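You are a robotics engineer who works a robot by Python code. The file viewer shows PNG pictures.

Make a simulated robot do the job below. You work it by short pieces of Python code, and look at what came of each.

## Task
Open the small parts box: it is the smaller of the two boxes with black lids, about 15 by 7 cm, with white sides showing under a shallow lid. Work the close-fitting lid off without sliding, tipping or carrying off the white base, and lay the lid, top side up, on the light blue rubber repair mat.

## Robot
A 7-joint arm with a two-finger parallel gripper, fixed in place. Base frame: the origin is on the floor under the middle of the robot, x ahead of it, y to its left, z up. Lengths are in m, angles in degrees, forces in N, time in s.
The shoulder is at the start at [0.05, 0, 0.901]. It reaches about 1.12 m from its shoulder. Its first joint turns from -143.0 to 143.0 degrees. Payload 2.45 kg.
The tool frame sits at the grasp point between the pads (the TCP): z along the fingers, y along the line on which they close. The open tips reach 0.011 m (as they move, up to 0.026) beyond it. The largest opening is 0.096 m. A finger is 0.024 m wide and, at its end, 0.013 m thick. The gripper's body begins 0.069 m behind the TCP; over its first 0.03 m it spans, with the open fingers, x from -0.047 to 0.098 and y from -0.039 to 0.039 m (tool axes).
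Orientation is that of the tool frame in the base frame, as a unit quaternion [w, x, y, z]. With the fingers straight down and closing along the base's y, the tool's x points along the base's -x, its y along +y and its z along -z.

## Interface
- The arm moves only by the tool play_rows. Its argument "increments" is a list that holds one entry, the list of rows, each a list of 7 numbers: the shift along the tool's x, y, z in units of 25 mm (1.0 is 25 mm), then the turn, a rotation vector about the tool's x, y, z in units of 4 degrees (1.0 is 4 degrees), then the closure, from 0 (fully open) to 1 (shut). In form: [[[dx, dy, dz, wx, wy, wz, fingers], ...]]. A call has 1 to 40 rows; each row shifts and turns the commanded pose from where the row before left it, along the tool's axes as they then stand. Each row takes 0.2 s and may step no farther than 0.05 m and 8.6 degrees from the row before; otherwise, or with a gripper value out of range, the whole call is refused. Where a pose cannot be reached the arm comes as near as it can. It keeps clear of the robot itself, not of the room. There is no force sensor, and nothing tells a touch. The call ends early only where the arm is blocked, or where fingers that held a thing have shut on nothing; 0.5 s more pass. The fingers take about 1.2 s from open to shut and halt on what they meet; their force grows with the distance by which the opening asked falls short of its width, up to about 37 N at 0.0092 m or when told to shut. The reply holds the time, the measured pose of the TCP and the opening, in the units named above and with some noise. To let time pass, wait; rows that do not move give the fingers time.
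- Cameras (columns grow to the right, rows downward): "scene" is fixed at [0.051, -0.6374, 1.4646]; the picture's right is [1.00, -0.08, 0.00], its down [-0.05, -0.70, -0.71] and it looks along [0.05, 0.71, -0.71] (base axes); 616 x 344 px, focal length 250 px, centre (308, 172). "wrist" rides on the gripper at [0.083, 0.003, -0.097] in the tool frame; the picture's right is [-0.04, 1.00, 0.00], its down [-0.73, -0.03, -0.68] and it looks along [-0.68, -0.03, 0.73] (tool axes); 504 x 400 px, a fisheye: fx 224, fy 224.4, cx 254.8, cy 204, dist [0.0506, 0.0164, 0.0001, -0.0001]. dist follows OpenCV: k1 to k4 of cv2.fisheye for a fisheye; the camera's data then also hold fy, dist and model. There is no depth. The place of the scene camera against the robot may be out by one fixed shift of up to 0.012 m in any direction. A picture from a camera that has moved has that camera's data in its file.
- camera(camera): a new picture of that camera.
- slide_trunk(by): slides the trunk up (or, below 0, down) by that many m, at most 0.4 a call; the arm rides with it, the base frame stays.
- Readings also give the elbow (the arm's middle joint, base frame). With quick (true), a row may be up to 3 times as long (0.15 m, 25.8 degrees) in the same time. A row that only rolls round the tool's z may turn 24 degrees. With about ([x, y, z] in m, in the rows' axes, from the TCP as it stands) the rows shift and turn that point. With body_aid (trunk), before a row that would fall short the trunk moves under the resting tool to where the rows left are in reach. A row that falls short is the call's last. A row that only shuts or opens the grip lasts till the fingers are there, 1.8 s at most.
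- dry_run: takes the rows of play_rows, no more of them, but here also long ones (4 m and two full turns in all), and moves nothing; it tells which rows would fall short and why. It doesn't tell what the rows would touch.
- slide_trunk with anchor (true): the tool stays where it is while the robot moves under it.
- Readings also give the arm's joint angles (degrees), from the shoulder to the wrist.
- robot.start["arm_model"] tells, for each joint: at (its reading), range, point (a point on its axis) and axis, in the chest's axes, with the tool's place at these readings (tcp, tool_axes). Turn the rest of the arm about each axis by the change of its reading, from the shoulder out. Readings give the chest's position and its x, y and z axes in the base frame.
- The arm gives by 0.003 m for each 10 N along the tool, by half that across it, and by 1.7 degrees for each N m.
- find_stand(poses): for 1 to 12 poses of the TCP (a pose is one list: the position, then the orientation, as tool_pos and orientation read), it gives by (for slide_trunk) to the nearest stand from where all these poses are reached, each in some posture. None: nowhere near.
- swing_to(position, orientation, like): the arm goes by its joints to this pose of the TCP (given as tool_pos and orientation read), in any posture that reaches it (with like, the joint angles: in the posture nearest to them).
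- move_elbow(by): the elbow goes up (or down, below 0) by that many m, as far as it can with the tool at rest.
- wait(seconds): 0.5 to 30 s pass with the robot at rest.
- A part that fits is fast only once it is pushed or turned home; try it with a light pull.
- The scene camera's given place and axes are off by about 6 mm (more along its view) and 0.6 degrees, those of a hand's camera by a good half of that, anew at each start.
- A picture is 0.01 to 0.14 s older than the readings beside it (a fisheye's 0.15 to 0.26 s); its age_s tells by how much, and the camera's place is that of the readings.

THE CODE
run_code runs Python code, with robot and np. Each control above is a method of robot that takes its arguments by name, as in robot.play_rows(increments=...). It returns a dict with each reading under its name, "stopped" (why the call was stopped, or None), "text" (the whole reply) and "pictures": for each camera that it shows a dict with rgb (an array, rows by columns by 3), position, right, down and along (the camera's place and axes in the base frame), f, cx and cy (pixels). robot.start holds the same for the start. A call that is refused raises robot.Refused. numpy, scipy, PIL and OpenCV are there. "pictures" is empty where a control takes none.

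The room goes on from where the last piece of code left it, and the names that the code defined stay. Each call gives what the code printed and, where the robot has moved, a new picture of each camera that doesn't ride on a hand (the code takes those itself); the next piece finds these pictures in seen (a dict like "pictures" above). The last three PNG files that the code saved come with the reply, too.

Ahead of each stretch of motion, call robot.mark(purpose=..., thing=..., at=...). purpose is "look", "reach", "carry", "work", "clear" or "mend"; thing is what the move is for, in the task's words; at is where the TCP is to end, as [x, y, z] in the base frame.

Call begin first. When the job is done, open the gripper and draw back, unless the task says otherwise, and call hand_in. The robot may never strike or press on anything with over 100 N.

Request:
begin()

```text
The code runs in /workdir/runs/start0.
t: 0.0
tool_pos: [0.4536, 0.1039, 1.0376]
orientation: [-0.001, 0.0, 1.0, 0.0]
grip_width: 0.0961
joint angles: [-12.1, 3.5, -2.9, 26.1, 6.3, 21.8, 10.6]
elbow: [0.2646, 0.0686, 1.4187]
trunk travel left (down, up): [-0.561, 0.079]
chest position: [0.0005, -0.0006, 0.9858]
chest axes: [[1.0, -0.0002, 0.0], [0.0002, 1.0, -0.0001], [0.0, 0.0001, 1.0]]
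at 0 s; pictures: scene
```

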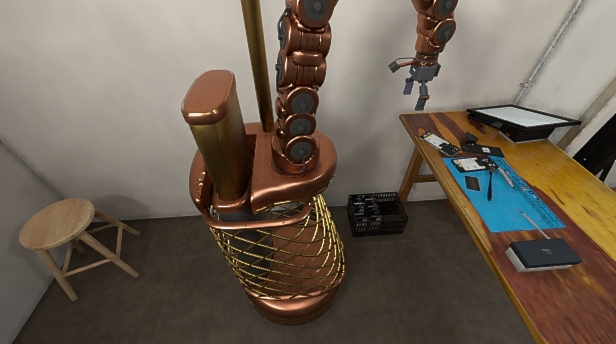

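```python
from PIL import Image
import cv2, json
print({k:(v if k!='pictures' else list(v)) for k,v in robot.start.items()})
s=robot.camera(camera='scene'); w=robot.camera(camera='wrist')
ps=s['pictures']['scene']; pw=w['pictures']['wrist']
for p in (ps,pw): print({k:v for k,v in p.items() if k!='rgb'})
Image.fromarray(ps['rgb']).crop((380,60,616,344)).resize((236*4,284*4),Image.LANCZOS).save('s.png')
Image.fromarray(pw['rgb']).resize((1008,800),Image.LANCZOS).save('w.png')
```

```text
{'stopped': None, 'text': 't: 0.0\ntool_pos: [0.4536, 0.1039, 1.0376]\norientation: [-0.001, 0.0, 1.0, 0.0]\ngrip_width: 0.0961\njoint angles: [-12.1, 3.5, -2.9, 26.1, 6.3, 21.8, 10.6]\nelbow: [0.2646, 0.0686, 1.4187]\ntrunk travel left (down, up): [-0.561, 0.079]\nchest position: [0.0005, -0.0006, 0.9858]\nchest axes: [[1.0, -0.0002, 0.0], [0.0002, 1.0, -0.0001], [0.0, 0.0001, 1.0]]', 't': 0.0, 'tool_pos': [0.4536, 0.1039, 1.0376], 'orientation': [-0.001, 0.0, 1.0, 0.0], 'grip_width': 0.0961, 'joint angles': [-12.1, 3.5, -2.9, 26.1, 6.3, 21.8, 10.6], 'elbow': [0.2646, 0.0686, 1.4187], 'trunk travel left (down, up)': [-0.561, 0.079], 'chest position': [0.0005, -0.0006, 0.9858], 'chest axes': [[1.0, -0.0002, 0.0], [0.0002, 1.0, -0.0001], [0.0, 0.0001, 1.0]], 'pictures': ['scene', 'wrist'], 'arm_model': {'at': [-12.14, 3.47, -2.9, 26.07, 6.26, 21.81, 10.6], 'range': [[-141.0, 141.0], [-24.0, 37.0], [-36.0, 36.0], [-17.0, 37.0], [-164.0, 164.0], [-39.0, 39.0], [-172.0, 172.0]], 'point': [[0.05, -0.0001, -0.0849], [0.0623, 0.0025, 0.1388], [0.0862, 0.0112, 0.2758], [0.2634, 0.0689, 0.4334], [0.3257, 0.0805, 0.4044], [0.4536, 0.1044, 0.2635], [0.4536, 0.1044, 0.2035]], 'axis': [[0.0, 0.0001, -1.0], [-0.631, 2.9329, 0.0004], [1.9231, 0.4138, -0.3609], [-0.9084, 3.8752, -0.3969], [0.8939, 0.1669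, -0.4161], [-0.5508, 2.949, -0.0001], [-0.0001, -0.0001, -1.0]], 'slides': [False, False, False, False, False, False, False], 'tcp': [0.4536, 0.1044, 0.0519], 'tool_axes': [[-1.0, 0.0003, 0.0001], [0.0003, 1.0, -0.0001], [-0.0001, -0.0001, -1.0]]}}
{'position': array([ 0.051 , -0.6374,  1.4646]), 'right': array([ 0.9972, -0.0752,  0.    ]), 'down': array([-0.0531, -0.7043, -0.7079]), 'along': array([ 0.0532,  0.7059, -0.7063]), 'f': 249.8, 'cx': 308.0, 'cy': 172.0, 'age_s': 0.089}
{'position': array([0.3694, 0.1095, 1.1347]), 'right': array([ 0.0399,  0.9992, -0.0014]), 'down': array([ 0.7347, -0.0284,  0.6777]), 'along': array([ 0.6771, -0.0281, -0.7353]), 'f': 224.0, 'cx': 254.8, 'cy': 204.0, 'fy': 224.4, 'dist': array([ 0.0506,  0.0164,  0.0001, -0.0001]), 'model': 'fisheye', 'age_s': 0.206}
at 0 s; pictures: s.png, w.png
```

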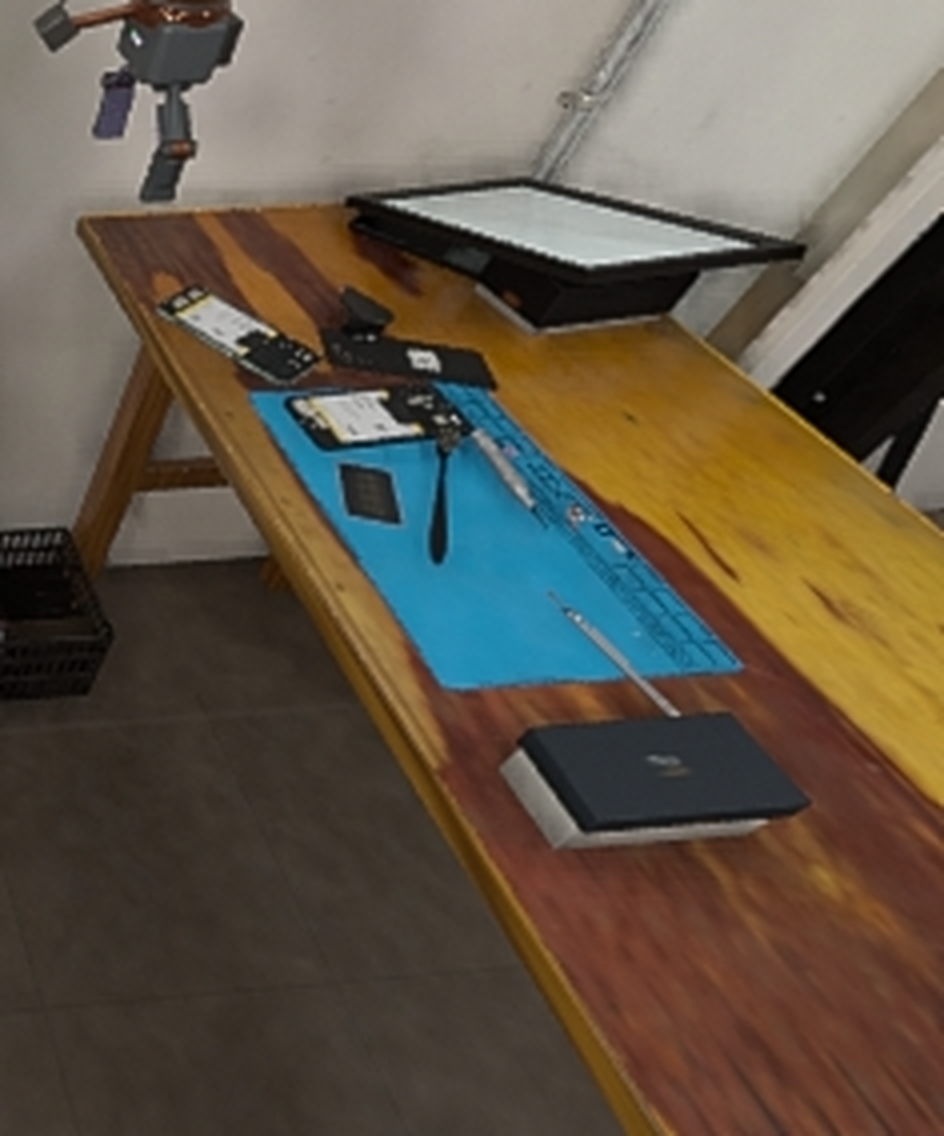

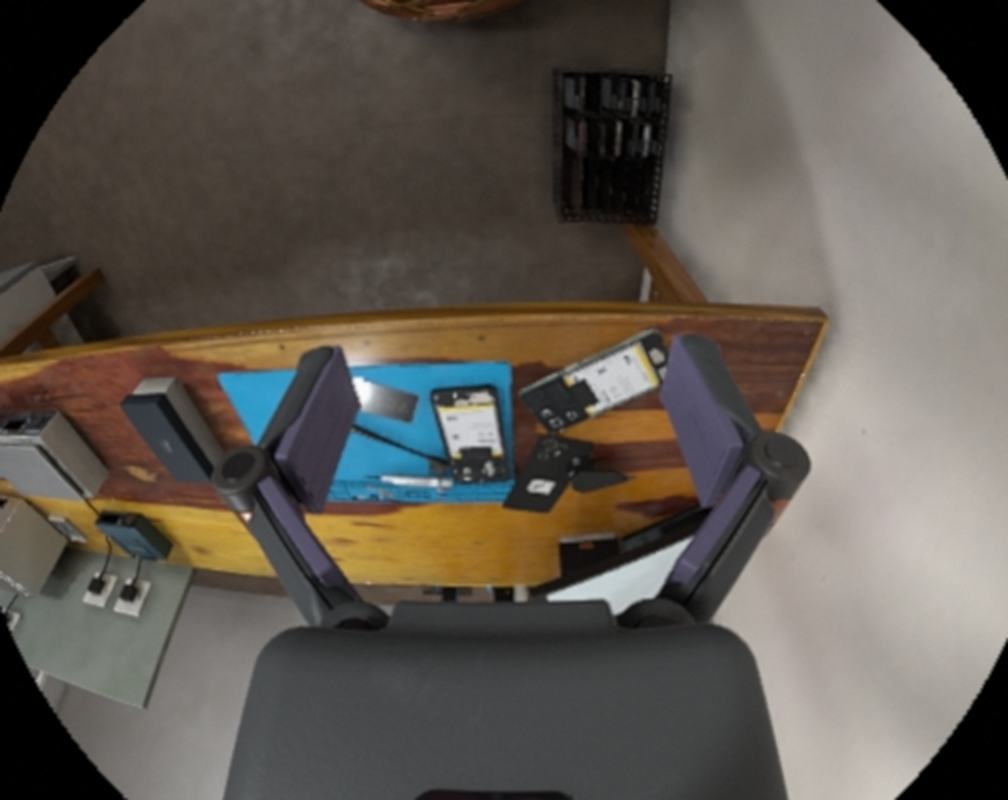

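```python
def ray(p,u,v):
    if p.get('model')=='fisheye':
        K=np.array([[p['f'],0,p['cx']],[0,p['fy'],p['cy']],[0,0,1]])
        xd=(u-p['cx'])/p['f']; yd=(v-p['cy'])/p['fy']; rd=np.hypot(xd,yd); k=p['dist']; th=rd
        for _ in range(30):
            th=th-(th*(1+k[0]*th**2+k[1]*th**4+k[2]*th**6+k[3]*th**8)-rd)/(1+3*k[0]*th**2+5*k[1]*th**4+7*k[2]*th**6+9*k[3]*th**8)
        c=np.array([np.sin(th)*xd/max(rd,1e-9),np.sin(th)*yd/max(rd,1e-9),np.cos(th)])
    else:
        c=np.array([(u-p['cx'])/p['f'],(v-p['cy'])/p['f'],1.]); c/=np.linalg.norm(c)
    d=c[0]*p['right']+c[1]*p['down']+c[2]*p['along']
    return np.array(p['position']),d/np.linalg.norm(d)
def proj(p,X):
    d=np.asarray(X,float)-p['position']; x,y,z=d@p['right'],d@p['down'],d@p['along']
    if p.get('model')=='fisheye':
        r=np.hypot(x,y); th=np.arctan2(r,z); k=p['dist']; rd=th*(1+k[0]*th**2+k[1]*th**4+k[2]*th**6+k[3]*th**8)
        return np.array([p['cx']+p['f']*rd*x/r,p['cy']+p['fy']*rd*y/r]).T
    return np.array([p['cx']+p['f']*x/z,p['cy']+p['f']*y/z]).T
def onz(p,u,v,z):
    o,d=ray(p,u,v); return o+d*(z-o[2])/d[2]
def tri(obs):
    A=np.zeros((3,3));b=np.zeros(3);R=[]
    for p,u,v in obs:
        o,d=ray(p,u,v);M=np.eye(3)-np.outer(d,d);A+=M;b+=M@o;R.append((o,M))
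    X=np.linalg.solve(A,b); return X,[float(np.linalg.norm(M@(X-o))) for o,M in R]
def crop(p,box,k,name,pts=None,gamma=1.0):
    im=p['rgb'] if isinstance(p,dict) else p
    x0,y0,x1,y1=box
    a=(255*(im[y0:y1,x0:x1]/255.)**gamma).astype(np.uint8)
    a=cv2.resize(a,None,fx=k,fy=k,interpolation=cv2.INTER_CUBIC)
    st=10 if k>=6 else 20
    for x in range((x0+st-1)//st*st,x1,st):
        X=int((x-x0+.5)*k); cv2.line(a,(X,0),(X,8),(255,255,0),1); cv2.putText(a,str(x),(X-12,20),0,.4,(255,255,0),1)
    for y in range((y0+st-1)//st*st,y1,st):
        Y=int((y-y0+.5)*k); cv2.line(a,(0,Y),(8,Y),(255,255,0),1); cv2.putText(a,str(y),(10,Y+4),0,.4,(255,255,0),1)
    if pts is not None:
        for q in pts: cv2.circle(a,(int((q[0]-x0+.5)*k),int((q[1]-y0+.5)*k)),2,(255,0,0),-1)
    Image.fromarray(a).save(name)
np.set_printoptions(precision=4,suppress=True)
ps0,pw0=ps,pw
crop(ps,(480,200,600,290),9,'s.png',gamma=.8)
crop(pw,(40,165,150,260),9,'w.png',gamma=.8)
print(tri([(ps,380+250/4-.5,60+391/4-.5),(pw,510/2-.5,362/2-.5)]))
print(tri([(ps,380+443/4-.5,60+688/4-.5),(pw,219/2-.5,373/2-.5)]))
print(tri([(ps,380+80/4-.5,60+217/4-.5),(pw,828/2-.5,318/2-.5)]))
```

```text
(array([0.6545, 0.0961, 0.7698]), [0.011073671281043331, 0.011073671281043222])
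(array([ 0.6521, -0.2534,  0.7644]), [0.0102664118960883, 0.010266411896088519])
(array([0.5915, 0.435 , 0.775 ]), [0.007379246842780558, 0.007379246842780541])
at 0 s; pictures: s.png, w.png
```

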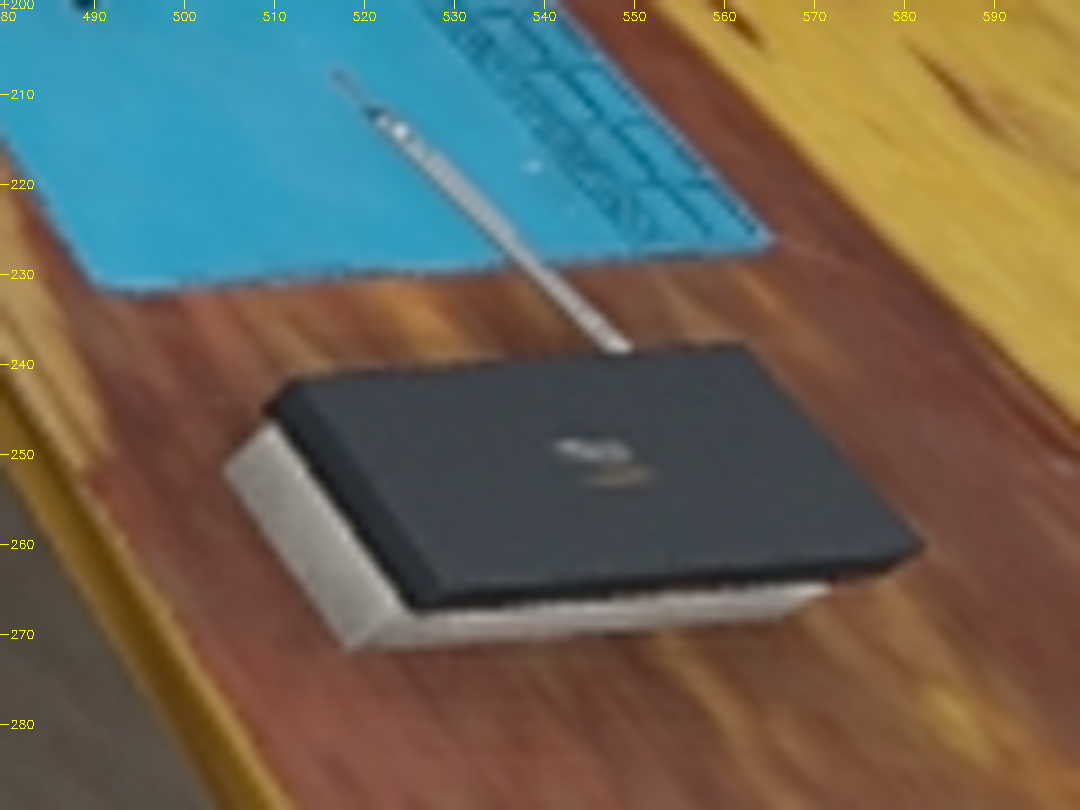

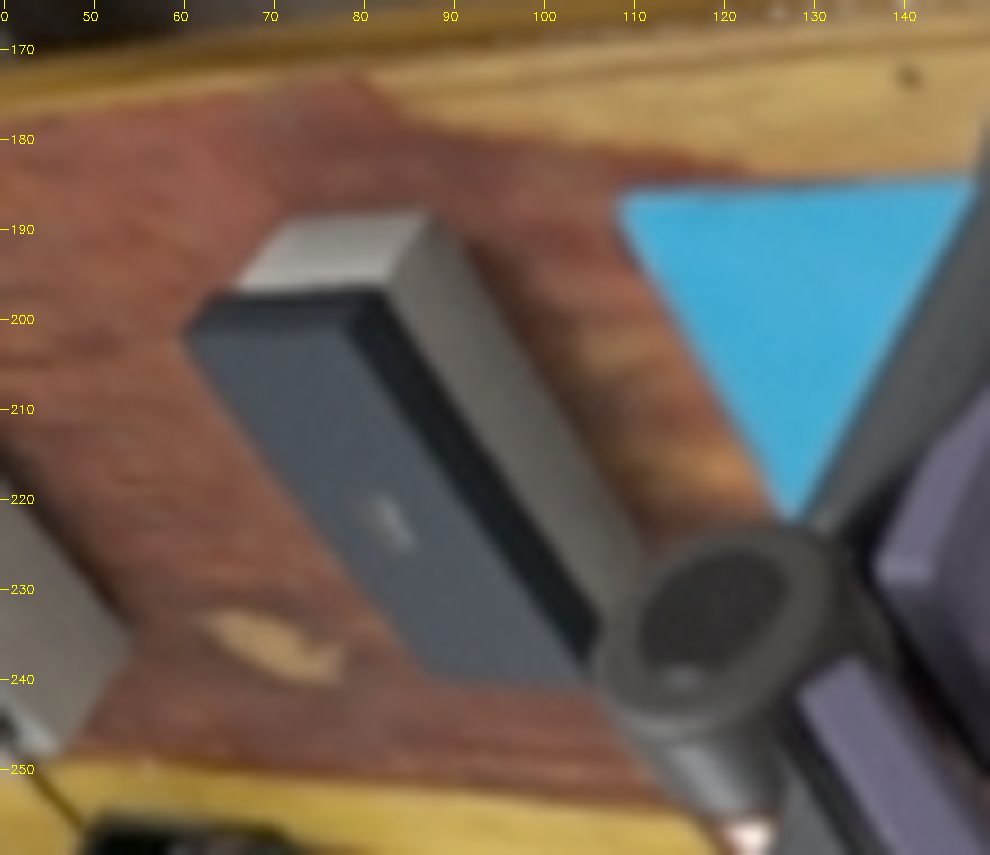

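```python
for n,a,b in [('top near +y',(511.5,241.8),(78,200.5)),('top near -y',(528.5,264.5),(60,201.5)),('top far -y',(582.3,260),(87,240.5)),('top far +y',(562,237.5),(104,240.8)),('bot near +y',(504.5,251.5),(87.3,187.7)),('bot near -y',(518,271.8),(71.5,188.7)),('lidlow near +y',(508.8,245.3),(82,196.5)),('lidlow near -y',(525.3,267.5),(63,197.7))]:
    print(n,tri([(ps,*a),(pw,*b)]))
for z in (.76,.77,.78):
    print(z,[onz(ps,*a,z) for a in [(504.5,251.5),(518,271.8),(566,268)]],[onz(pw,*a,z) for a in [(87.3,187.7),(71.5,188.7)]])
print(robot.start['arm_model'])
```

```text
top near +y (array([ 0.6486, -0.3188,  0.8158]), [0.00940918427060102, 0.009409184270600987])
top near -y (array([ 0.6498, -0.3858,  0.8155]), [0.009953337297449969, 0.009953337297449969])
top far -y (array([ 0.7964, -0.388 ,  0.8201]), [0.010532583883377184, 0.010532583883376702])
top far +y (array([ 0.794 , -0.3211,  0.821 ]), [0.011000860165607201, 0.011000860165606913])
bot near +y (array([ 0.6514, -0.3232,  0.7667]), [0.010897836085305743, 0.010897836085305444])
bot near -y (array([ 0.652 , -0.3836,  0.7648]), [0.011054402557170955, 0.01105440255717097])
lidlow near +y (array([ 0.6512, -0.3197,  0.7977]), [0.008930366975522531, 0.008930366975522524])
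lidlow near -y (array([ 0.6502, -0.3869,  0.8003]), [0.009633316815015787, 0.0096333168150159])
0.76 [array([ 0.6717, -0.3178,  0.76  ]), array([ 0.671, -0.38 ,  0.76 ]), array([ 0.8164, -0.3799,  0.76  ])] [array([ 0.6428, -0.3221,  0.76  ]), array([ 0.6419, -0.3798,  0.76  ])]
0.77 [array([ 0.6629, -0.3223,  0.77  ]), array([ 0.6622, -0.3837,  0.77  ]), array([ 0.8055, -0.3835,  0.77  ])] [array([ 0.6355, -0.3105,  0.77  ]), array([ 0.6347, -0.3668,  0.77  ])]
0.78 [array([ 0.6541, -0.3268,  0.78  ]), array([ 0.6534, -0.3873,  0.78  ]), array([ 0.7946, -0.3872,  0.78  ])] [array([ 0.6282, -0.299 ,  0.78  ]), array([ 0.6274, -0.3537,  0.78  ])]
{'at': [-12.14, 3.47, -2.9, 26.07, 6.26, 21.81, 10.6], 'range': [[-141.0, 141.0], [-24.0, 37.0], [-36.0, 36.0], [-17.0, 37.0], [-164.0, 164.0], [-39.0, 39.0], [-172.0, 172.0]], 'point': [[0.05, -0.0001, -0.0849], [0.0623, 0.0025, 0.1388], [0.0862, 0.0112, 0.2758], [0.2634, 0.0689, 0.4334], [0.3257, 0.0805, 0.4044], [0.4536, 0.1044, 0.2635], [0.4536, 0.1044, 0.2035]], 'axis': [[0.0, 0.0001, -1.0], [-0.631, 2.9329, 0.0004], [1.9231, 0.4138, -0.3609], [-0.9084, 3.8752, -0.3969], [0.8939, 0.1669, -0.4161], [-0.5508, 2.949, -0.0001], [-0.0001, -0.0001, -1.0]], 'slides': [False, False, False, False, False, False, False], 'tcp': [0.4536, 0.1044, 0.0519], 'tool_axes': [[-1.0, 0.0003, 0.0001], [0.0003, 1.0, -0.0001], [-0.0001, -0.0001, -1.0]]}
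at 0 s; pictures: none, as the robot has not moved
```

```python
def ortho(p,z,xr,yr,res=0.0005,name=None,gamma=1.):
    xs=np.arange(xr[1],xr[0],-res); ys=np.arange(yr[1],yr[0],-res)
    X,Y=np.meshgrid(xs,ys,indexing='ij')
    P=np.stack([X.ravel(),Y.ravel(),np.full(X.size,z)],1)
    uv=proj(p,P).reshape(len(xs),len(ys),2).astype(np.float32)
    a=cv2.remap(p['rgb'],uv[...,0],uv[...,1],cv2.INTER_CUBIC)
    a=(255*(a/255.)**gamma).astype(np.uint8)
    st=0.05 if res>=0.0004 else 0.02
    for x in np.arange(np.ceil(xr[0]/st)*st,xr[1],st):
        r=int((xr[1]-x)/res); cv2.line(a,(0,r),(12,r),(255,255,0),1); cv2.putText(a,'%.2f'%x,(14,r+4),0,.45,(255,255,0),1)
        for y in np.arange(np.ceil(yr[0]/st)*st,yr[1],st):
            cv2.circle(a,(int((yr[1]-y)/res),r),1,(255,255,0),-1)
    for y in np.arange(np.ceil(yr[0]/st)*st,yr[1],st):
        c=int((yr[1]-y)/res); cv2.line(a,(c,0),(c,12),(255,255,0),1); cv2.putText(a,'%.2f'%y,(c-22,26),0,.45,(255,255,0),1)
    if name: Image.fromarray(a).save(name)
    return a
ortho(ps,.769,(.58,.92),(-.45,.15),name='s.png'); ortho(pw,.765,(.58,.92),(-.45,.15),name='w.png')
print(robot.find_stand(poses=[[0.72,-0.353,0.82,0,0,1,0],[0.72,-0.353,0.92,0,0,1,0],[0.72,-0.18,0.79,0,0,1,0],[0.72,-0.18,0.79,0,0.707,0.707,0]]))
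```

```text
{'stopped': None, 'text': 'by: None', 'by': None, 'pictures': {}}
at 0 s; pictures: scene, s.png, w.png
```

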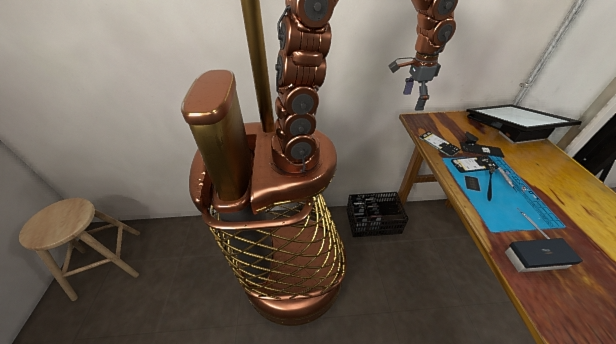

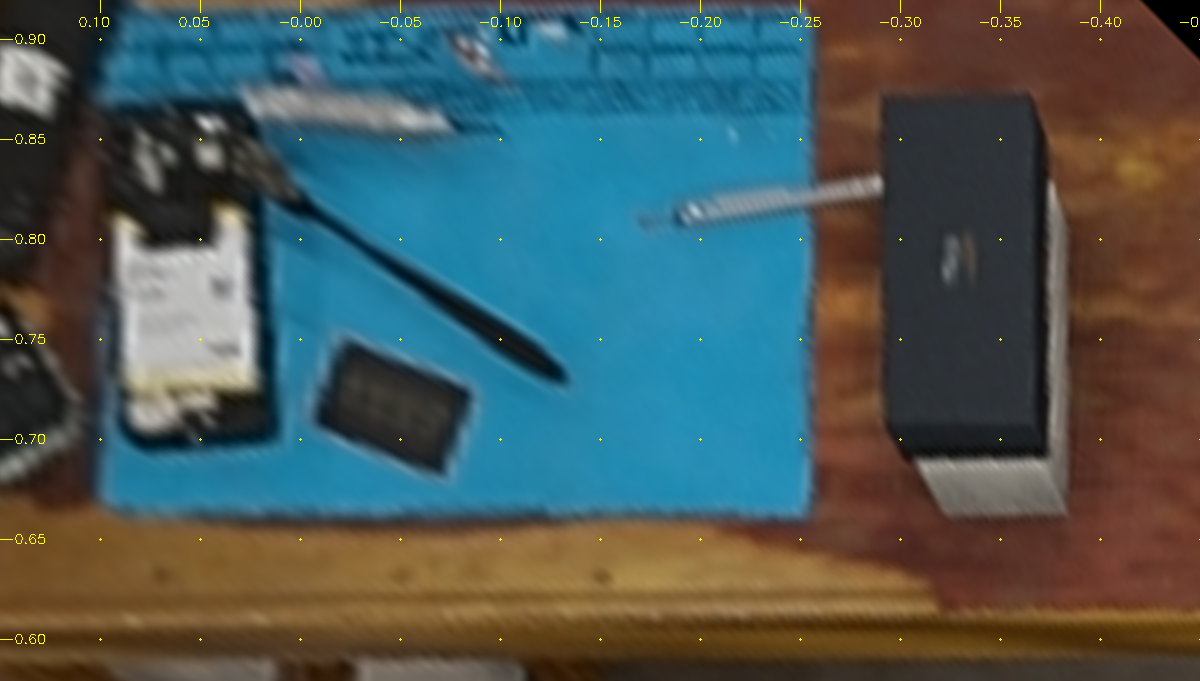

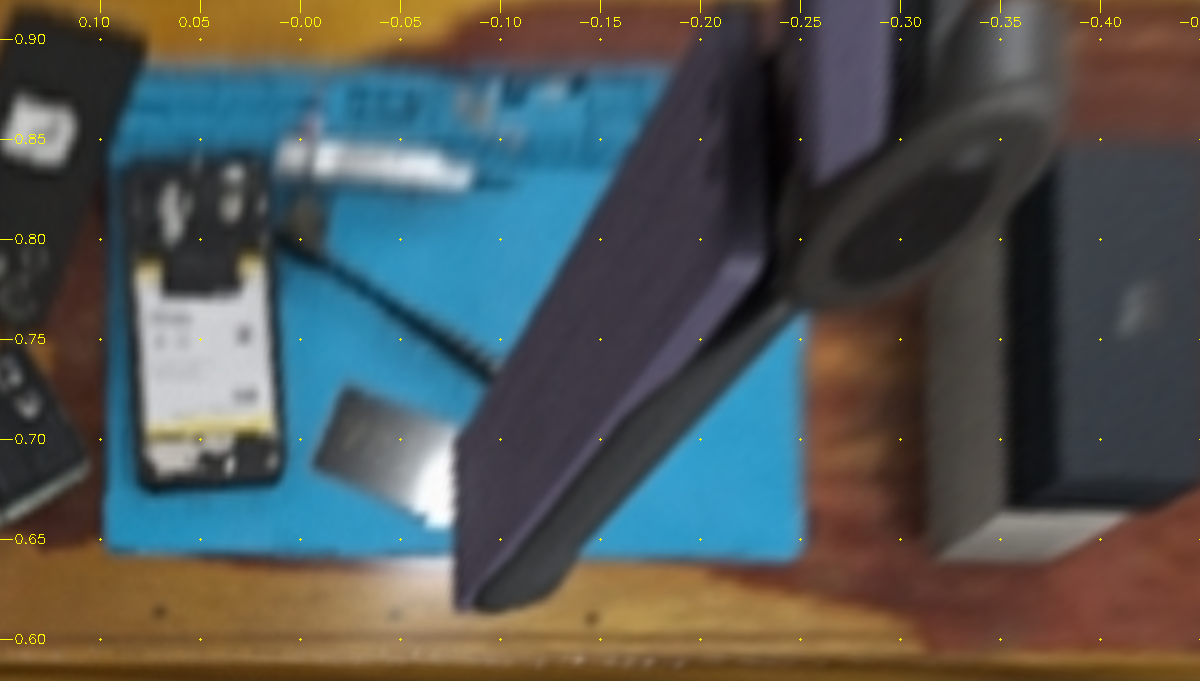

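```python
from scipy.spatial.transform import Rotation as Ro
def q2R(q): return Ro.from_quat([q[1],q[2],q[3],q[0]])
def R2q(R): 
    q=R.as_quat(); return [float(q[3]),float(q[0]),float(q[1]),float(q[2])]
Rd=q2R([0,0,1,0])
def ori(yaw=0,pitch=0,roll=0): # pitch>0: fingers point outward (+x)
    return Ro.from_euler('z',yaw,degrees=True)*Ro.from_euler('y',-pitch,degrees=True)*Ro.from_euler('x',roll,degrees=True)*Rd
for P in ([0.72,-0.353,0.82],[0.72,-0.353,0.92],[0.68,-0.353,0.82],[0.72,-0.18,0.79]):
    for yaw in (0,-45,45,90,-90):
        print(P,yaw,[robot.find_stand(poses=[P+R2q(ori(yaw,pt))])['by'] for pt in (-10,0,10,30)])
```

```text
[0.72, -0.353, 0.82] 0 [None, None, 0.0, 0.0]
[0.72, -0.353, 0.82] -45 [None, None, 0.0, 0.0]
[0.72, -0.353, 0.82] 45 [None, None, 0.0, 0.0]
[0.72, -0.353, 0.82] 90 [0.0, None, None, None]
[0.72, -0.353, 0.82] -90 [None, None, 0.0, 0.0]
[0.72, -0.353, 0.92] 0 [None, None, 0.0, 0.0]
[0.72, -0.353, 0.92] -45 [None, None, 0.0, 0.0]
[0.72, -0.353, 0.92] 45 [None, None, None, 0.0]
[0.72, -0.353, 0.92] 90 [None, None, None, None]
[0.72, -0.353, 0.92] -90 [None, None, None, 0.0]
[0.68, -0.353, 0.82] 0 [None, 0.0, 0.0, 0.0]
[0.68, -0.353, 0.82] -45 [None, 0.0, 0.0, 0.0]
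[0.68, -0.353, 0.82] 45 [0.0, 0.0, 0.0, 0.0]
[0.68, -0.353, 0.82] 90 [0.0, 0.0, 0.0, None]
[0.68, -0.353, 0.82] -90 [0.0, 0.0, 0.0, 0.0]
[0.72, -0.18, 0.79] 0 [0.0, 0.0, 0.0, 0.0]
[0.72, -0.18, 0.79] -45 [0.0, 0.0, 0.0, 0.0]
[0.72, -0.18, 0.79] 45 [0.0, 0.0, 0.0, 0.0]
[0.72, -0.18, 0.79] 90 [0.0, 0.0, 0.0, 0.0]
[0.72, -0.18, 0.79] -90 [0.0, 0.0, 0.0, 0.0]
at 0 s; pictures: scene
```

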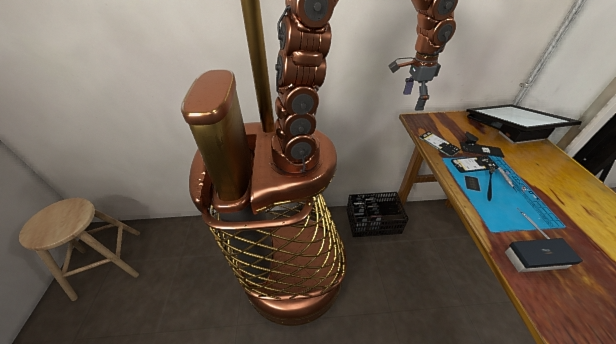

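```python
cmdP=np.array(robot.start['tool_pos']); cmdR=Rd
def rows_for(poses,P0=None,R0=None):
    P=cmdP.copy() if P0 is None else np.array(P0); R=cmdR if R0 is None else R0; rows=[]
    for p,r,g in poses:
        d=R.inv().apply(np.array(p)-P)/0.025; wv=(R.inv()*r).as_rotvec(degrees=True)/4
        rows.append([*map(float,d),*map(float,wv),float(g)]); P=np.array(p,float);R=r
    return rows
def seg(P0,R0,P1,R1,n,g0,g1=None,ease=True):
    g1=g0 if g1 is None else g1; out=[]; rv=(R0.inv()*R1).as_rotvec()
    for i in range(1,n+1):
        t=i/n; s=(1-np.cos(np.pi*t))/2 if ease else t
        out.append((np.array(P0)+(np.array(P1)-np.array(P0))*s,R0*Ro.from_rotvec(rv*s),g0+(g1-g0)*s))
    return out
log=[]
def play(poses,**kw):
    global cmdP,cmdR,cmdG,last
    r=robot.play_rows(increments=[rows_for(poses)],**kw)
    cmdP=np.array(poses[-1][0],float);cmdR=poses[-1][1];cmdG=poses[-1][2]; last=r; log.append(r)
    print('t',r['t'],'stopped',r['stopped'],'pos',r['tool_pos'],'err mm',(np.array(r['tool_pos'])-cmdP)*1000,'rot err',(q2R(r['orientation'])*cmdR.inv()).as_rotvec(degrees=True),'grip',r['grip_width'],'joints',r['joint angles'])
    return r
R1=ori(0,20)
H=np.array([0.69,-0.35,0.895])
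path=seg(cmdP,cmdR,H,R1,20,0)
test=path+seg(H,R1,[0.715,-0.353,0.825],R1,3,0)+seg([0.715,-0.353,0.825],R1,[0.715,-0.353,0.83],ori(0,12),2,0)+seg([0.715,-0.353,0.83],ori(0,12),[0.715,-0.353,0.87],R1,2,0)+seg([0.715,-0.353,0.87],R1,[0.71,-0.19,0.79],R1,6,0)
print(robot.dry_run(increments=[rows_for(test)])['text'])
```

```text
every row is in reach
at 0 s; pictures: scene
```

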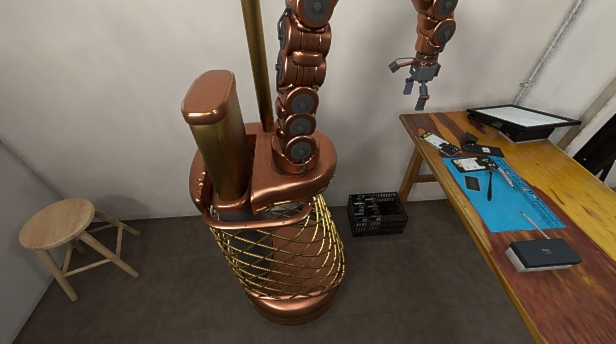

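```python
H=np.array([0.68,-0.35,0.90])
robot.mark(purpose='reach',thing='lid of the small parts box',at=H.tolist())
r=play(seg(cmdP,cmdR,H,R1,20,0))
print(r['text'],list(r['pictures']))
pw1=robot.camera(camera='wrist')['pictures']['wrist']; ps1=robot.camera(camera='scene')['pictures']['scene']
print({k:v for k,v in pw1.items() if k!='rgb'})
crop(pw1,(0,0,504,400),2,'w.png'); crop(pw1,(170,120,340,300),6,'w2.png',gamma=.7)
```

```text
t 4.5 stopped None pos [0.6809, -0.3501, 0.9012] err mm [ 0.9 -0.1  1.2] rot err [-0.0929  0.077  -0.1327] grip 0.0961 joints [9.1, 18.8, 17.9, 11.3, -6.6, 19.3, -39.9]
t: 4.5
tool_pos: [0.6809, -0.3501, 0.9012]
orientation: [0.173, 0.001, 0.985, -0.001]
grip_width: 0.0961
joint angles: [9.1, 18.8, 17.9, 11.3, -6.6, 19.3, -39.9]
elbow: [0.4166, -0.2356, 1.2327]
joints allow a turn about the tool's z of: [220.0, -130.0]
trunk travel left (down, up): [-0.561, 0.079]
chest position: [0.0005, -0.0007, 0.9858]
chest axes: [[1.0, 0.0, 0.0], [0.0, 1.0, 0.0], [0.0, 0.0, 1.0]] []
{'position': array([ 0.5686, -0.346 ,  0.9626]), 'right': array([0.038 , 0.9992, 0.0115]), 'down': array([ 0.4596, -0.0277,  0.8877]), 'along': array([ 0.8874, -0.0284, -0.4603]), 'f': 224.0, 'cx': 254.8, 'cy': 204.0, 'fy': 224.4, 'dist': array([ 0.0506,  0.0164,  0.0001, -0.0001]), 'model': 'fisheye', 'age_s': 0.22}
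at 4 s; pictures: scene, w.png, w2.png
```

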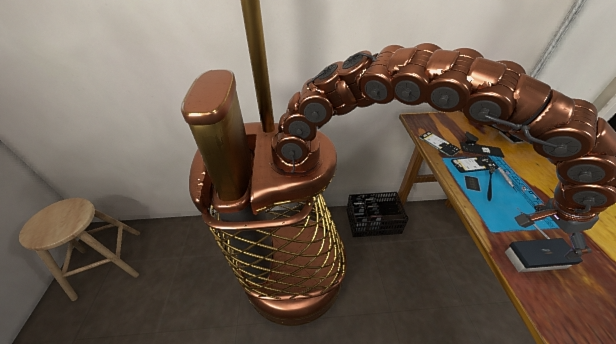

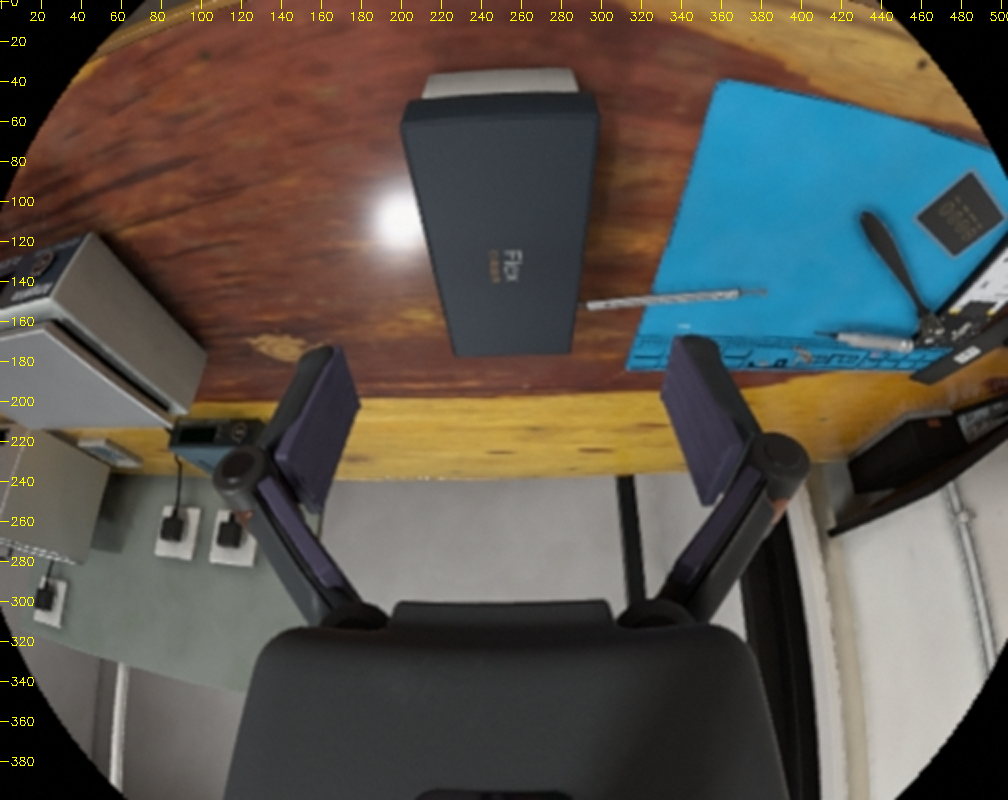

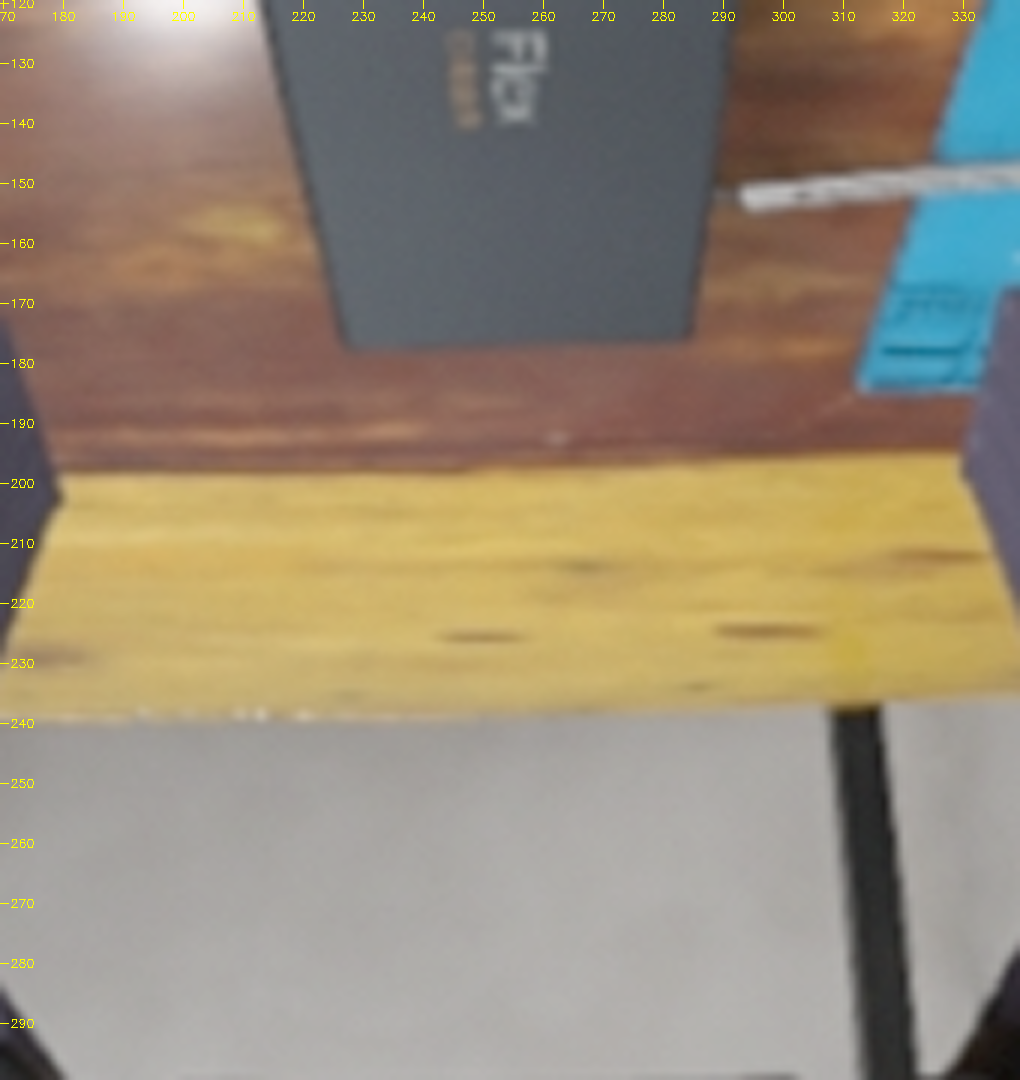

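```python
def avg(cam,n=6):
    L=[robot.camera(camera=cam)['pictures'][cam] for _ in range(n)]
    p=dict(L[-1]); p['rgbf']=np.mean([l['rgb'].astype(np.float32) for l in L],0); p['rgb']=np.round(p['rgbf']).astype(np.uint8)
    for k in ('position','right','down','along'): p[k]=np.mean([l[k] for l in L],0)
    return p
pw1=avg('wrist'); ps1=avg('scene')
print(pw1['position'])
crop(pw1,(190,20,310,80),9,'w.png',gamma=.6); crop(pw1,(140,140,380,270),5,'w2.png',gamma=.7); crop(ps1,(496,180,616,290),9,'s.png',gamma=.7)
```

```text
[ 0.5686 -0.346   0.9626]
at 4 s; pictures: w.png, w2.png, s.png
```

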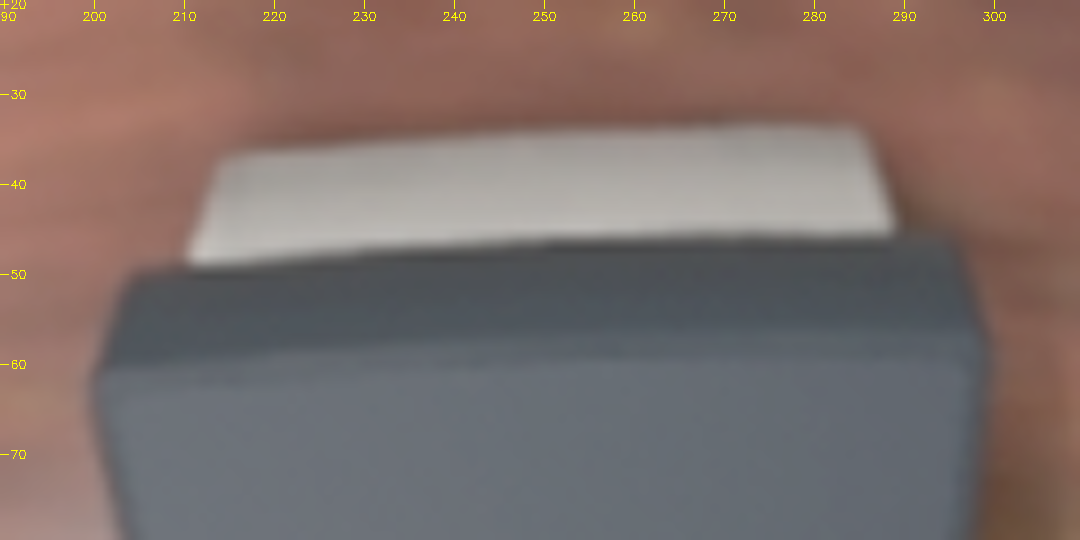

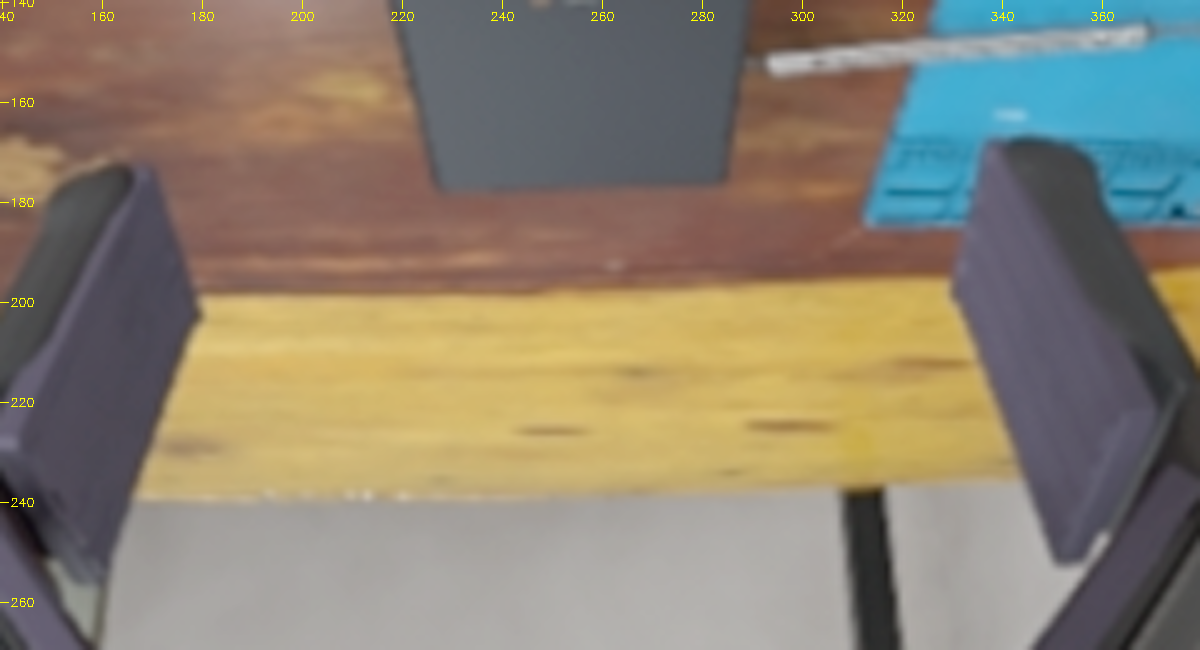

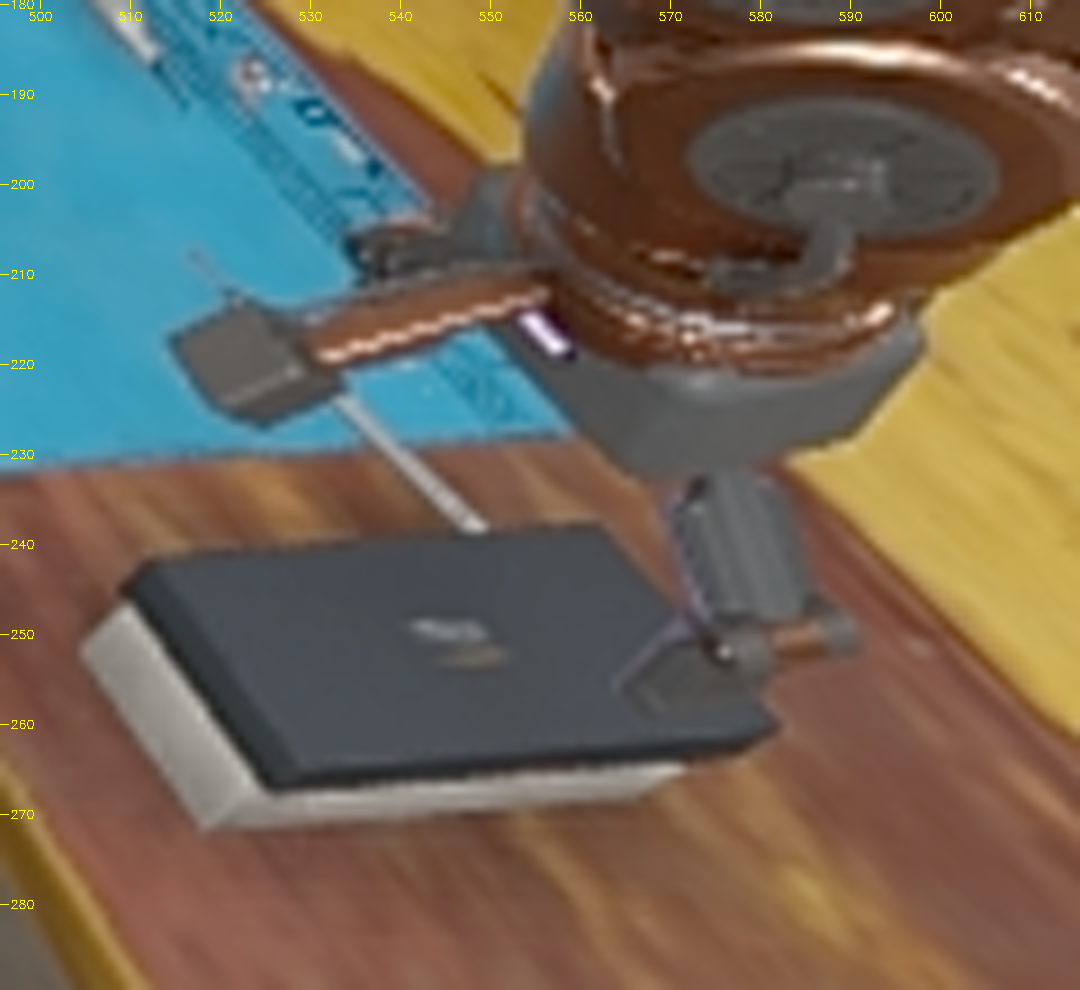

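```python
from scipy.optimize import least_squares
def toolpose(r): return np.array(r['tool_pos']),q2R(r['orientation'])
pw0['T']=(np.array(robot.start['tool_pos']),q2R(robot.start['orientation'])); pw1['T']=toolpose(log[0])
def corr(p,e):
    q=dict(p); M=np.stack([p['right'],p['down'],p['along']],1)
    q['position']=p['position']+M@e[:3]; M2=M@Ro.from_rotvec(e[3:6]).as_matrix()
    q['right'],q['down'],q['along']=M2.T; return q
def boxpt(b,kind,sx,sy):
    cx,cy,yaw,L,W,zt,dl,ins,z0=b
    l,w_,z={'top':(L,W,zt),'low':(L,W,zt-dl),'bot':(L-2*ins,W-2*ins,z0)}[kind]
    c,s_=np.cos(yaw),np.sin(yaw); x,y=sx*l/2,sy*w_/2
    return np.array([cx+c*x-s_*y,cy+s_*x+c*y,z])
cams={'s':ps0,'w0':pw0,'w1':pw1}
bobs=[('s','top',-1,1,511.5,241.8),('s','top',-1,-1,528.5,264.5),('s','top',1,-1,582.3,260),('s','top',1,1,562,237.5),('s','bot',-1,1,504.5,251.5),('s','bot',-1,-1,518,271.8),('s','bot',1,-1,566,268),('s','low',-1,1,508.8,245.3),('s','low',-1,-1,525.3,267.5),('s','low',1,-1,578,263.2),
('w0','top',-1,1,78,200.5),('w0','top',-1,-1,60,201.5),('w0','top',1,-1,87,240.5),('w0','top',1,1,104,240.8),('w0','bot',-1,1,87.3,187.7),('w0','bot',-1,-1,71.5,188.7),('w0','low',-1,1,82,196.5),('w0','low',-1,-1,63,197.7),
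('w1','top',-1,1,299.7,57.5),('w1','top',-1,-1,199.4,62),('w1','top',1,-1,226.7,178),('w1','top',1,1,284.7,176.2),('w1','low',-1,1,295,45.8),('w1','low',-1,-1,204.2,49.9),('w1','bot',-1,1,285,33.6),('w1','bot',-1,-1,214,36.9)]
mobs=[('s',0,490.3,232.2),('s',1,442,157.3),('s',2,565.8,226.5),('w0',0,108,185.8),('w0',1,254.5,180.5),('w1',0,358.5,38.5),('w1',2,312,184.6)]
fobs=[((1,-1),169.5,173),((-1,-1),180,202.5),((1,1),336.5,168),((-1,1),329.5,198)]
def res(x):
    ew,es,b,m,hw=x[:6],x[6:12],x[12:21],x[21:28],x[28]
    C={k:corr(p,es if k[0]=='s' else ew) for k,p in cams.items()}; o=[]
    for c,k,sx,sy,u,v in bobs: o+=list((proj(C[c],boxpt(b,k,sx,sy))-[u,v])/.6)
    for c,i,u,v in mobs: o+=list((proj(C[c],[m[2*i],m[2*i+1],b[8]+m[6]])-[u,v])/.7)
    P,R=pw1['T']
    for (sx,sy),u,v in fobs: o+=list((proj(C['w1'],P+R.apply([sx*hw,sy*.048,.011]))-[u,v])/1.2)
    o+=list(ew[:3]/.0035)+list(ew[3:]/np.radians(.35))+list(es[:3]/.010)+list(es[3:]/np.radians(.6))+[(m[6]-.002)/.001,(hw-.0115)/.001]
    return np.array(o)
x0=np.r_[np.zeros(12),.72,-.353,0,.148,.068,.817,.016,.003,.767,.65,-.25,.65,.096,.9,-.25,.002,.0115]
f=least_squares(res,x0,x_scale=.001); X=f.x; sd=np.sqrt(np.diag(np.linalg.inv(f.jac.T@f.jac)))
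print('ew',X[:3],np.degrees(X[3:6]),'es',X[6:9],np.degrees(X[9:12]));print('box',X[12:21],'\nsd',sd[12:21]);print('mat',X[21:]);print(np.round(f.fun,1))
```

```text
ew [0.0005 0.0001 0.0044] [-0.2331  0.0142 -0.1583] es [0.0014 0.0012 0.0056] [-0.026  -0.6465  0.72  ]
box [ 0.7198 -0.3512 -0.0029  0.1473  0.0683  0.8112  0.0187  0.0034  0.7577] 
sd [0.0015 0.0005 0.0035 0.0012 0.0006 0.0014 0.0007 0.0003 0.0017]
mat [ 0.6483 -0.2543  0.6526  0.0976  0.896  -0.2568  0.0016  0.0116]
[ 1.4 -0.8  1.1  0.2  0.2  0.5  0.1 -0.  -0.7 -0.  -0.2  0.1 -0.3 -0.1
 -0.2 -1.1 -0.6  0.4 -1.4  0.4 -0.8  1.1 -2.   0.7  0.4 -0.7  2.2  0.3
  1.5  0.2  0.1  0.6 -0.8 -1.  -0.3 -1.3 -1.3 -0.4  0.4 -0.9  0.6 -0.2
 -0.7  0.3  0.4  0.8 -0.9  0.4  0.7  0.4  0.5 -0.1  0.7 -0.4 -0.7  0.7
  0.6  0.3 -0.5  0.8  0.1  0.5  0.2 -0.3  0.4 -0.4  0.7 -0.1  0.  -0.2
 -0.3  0.  -0.3  0.3  0.1  0.   1.2 -0.7  0.  -0.5  0.1  0.1  0.6 -0.
 -1.1  1.2 -0.4  0.1]
at 4 s; pictures: none, as the robot has not moved
```

```python
RG=ori(0,16); G=np.array([0.715,-0.3512,0.819])
path=seg(cmdP,cmdR,G,RG,10,0,0.15)
test=path+seg(G,RG,G+[0,0,.01],ori(0,12),2,.3)+seg(G+[0,0,.01],ori(0,12),G+[0,0,.05],RG,2,.3)
t=robot.dry_run(increments=[rows_for(test)])['text']; print(t)
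if t.startswith('every'):
    robot.mark(purpose='reach',thing='lid of the small parts box',at=G.tolist())
    r=play(path)
    pw2=avg('wrist'); pw2['T']=toolpose(r); ps2=avg('scene')
    pts=[proj(corr(pw2,X[:6]),boxpt(X[12:21],k,sx,sy)) for k in ('top','low','bot') for sx in (-1,1) for sy in (-1,1)]
    crop(pw2,(120,0,390,260),4,'w.png',pts,gamma=.7); crop(ps2,(496,200,616,310),9,'s.png',gamma=.7)
```

```text
every row is in reach
t 6.8 stopped None pos [0.7143, -0.3494, 0.8174] err mm [-0.7  1.8 -1.6] rot err [-0.0319  0.2582  0.2269] grip 0.082 joints [7.6, 24.7, 16.4, 6.7, 1.7, 21.5, -41.1]
at 7 s; pictures: scene, w.png, s.png
```

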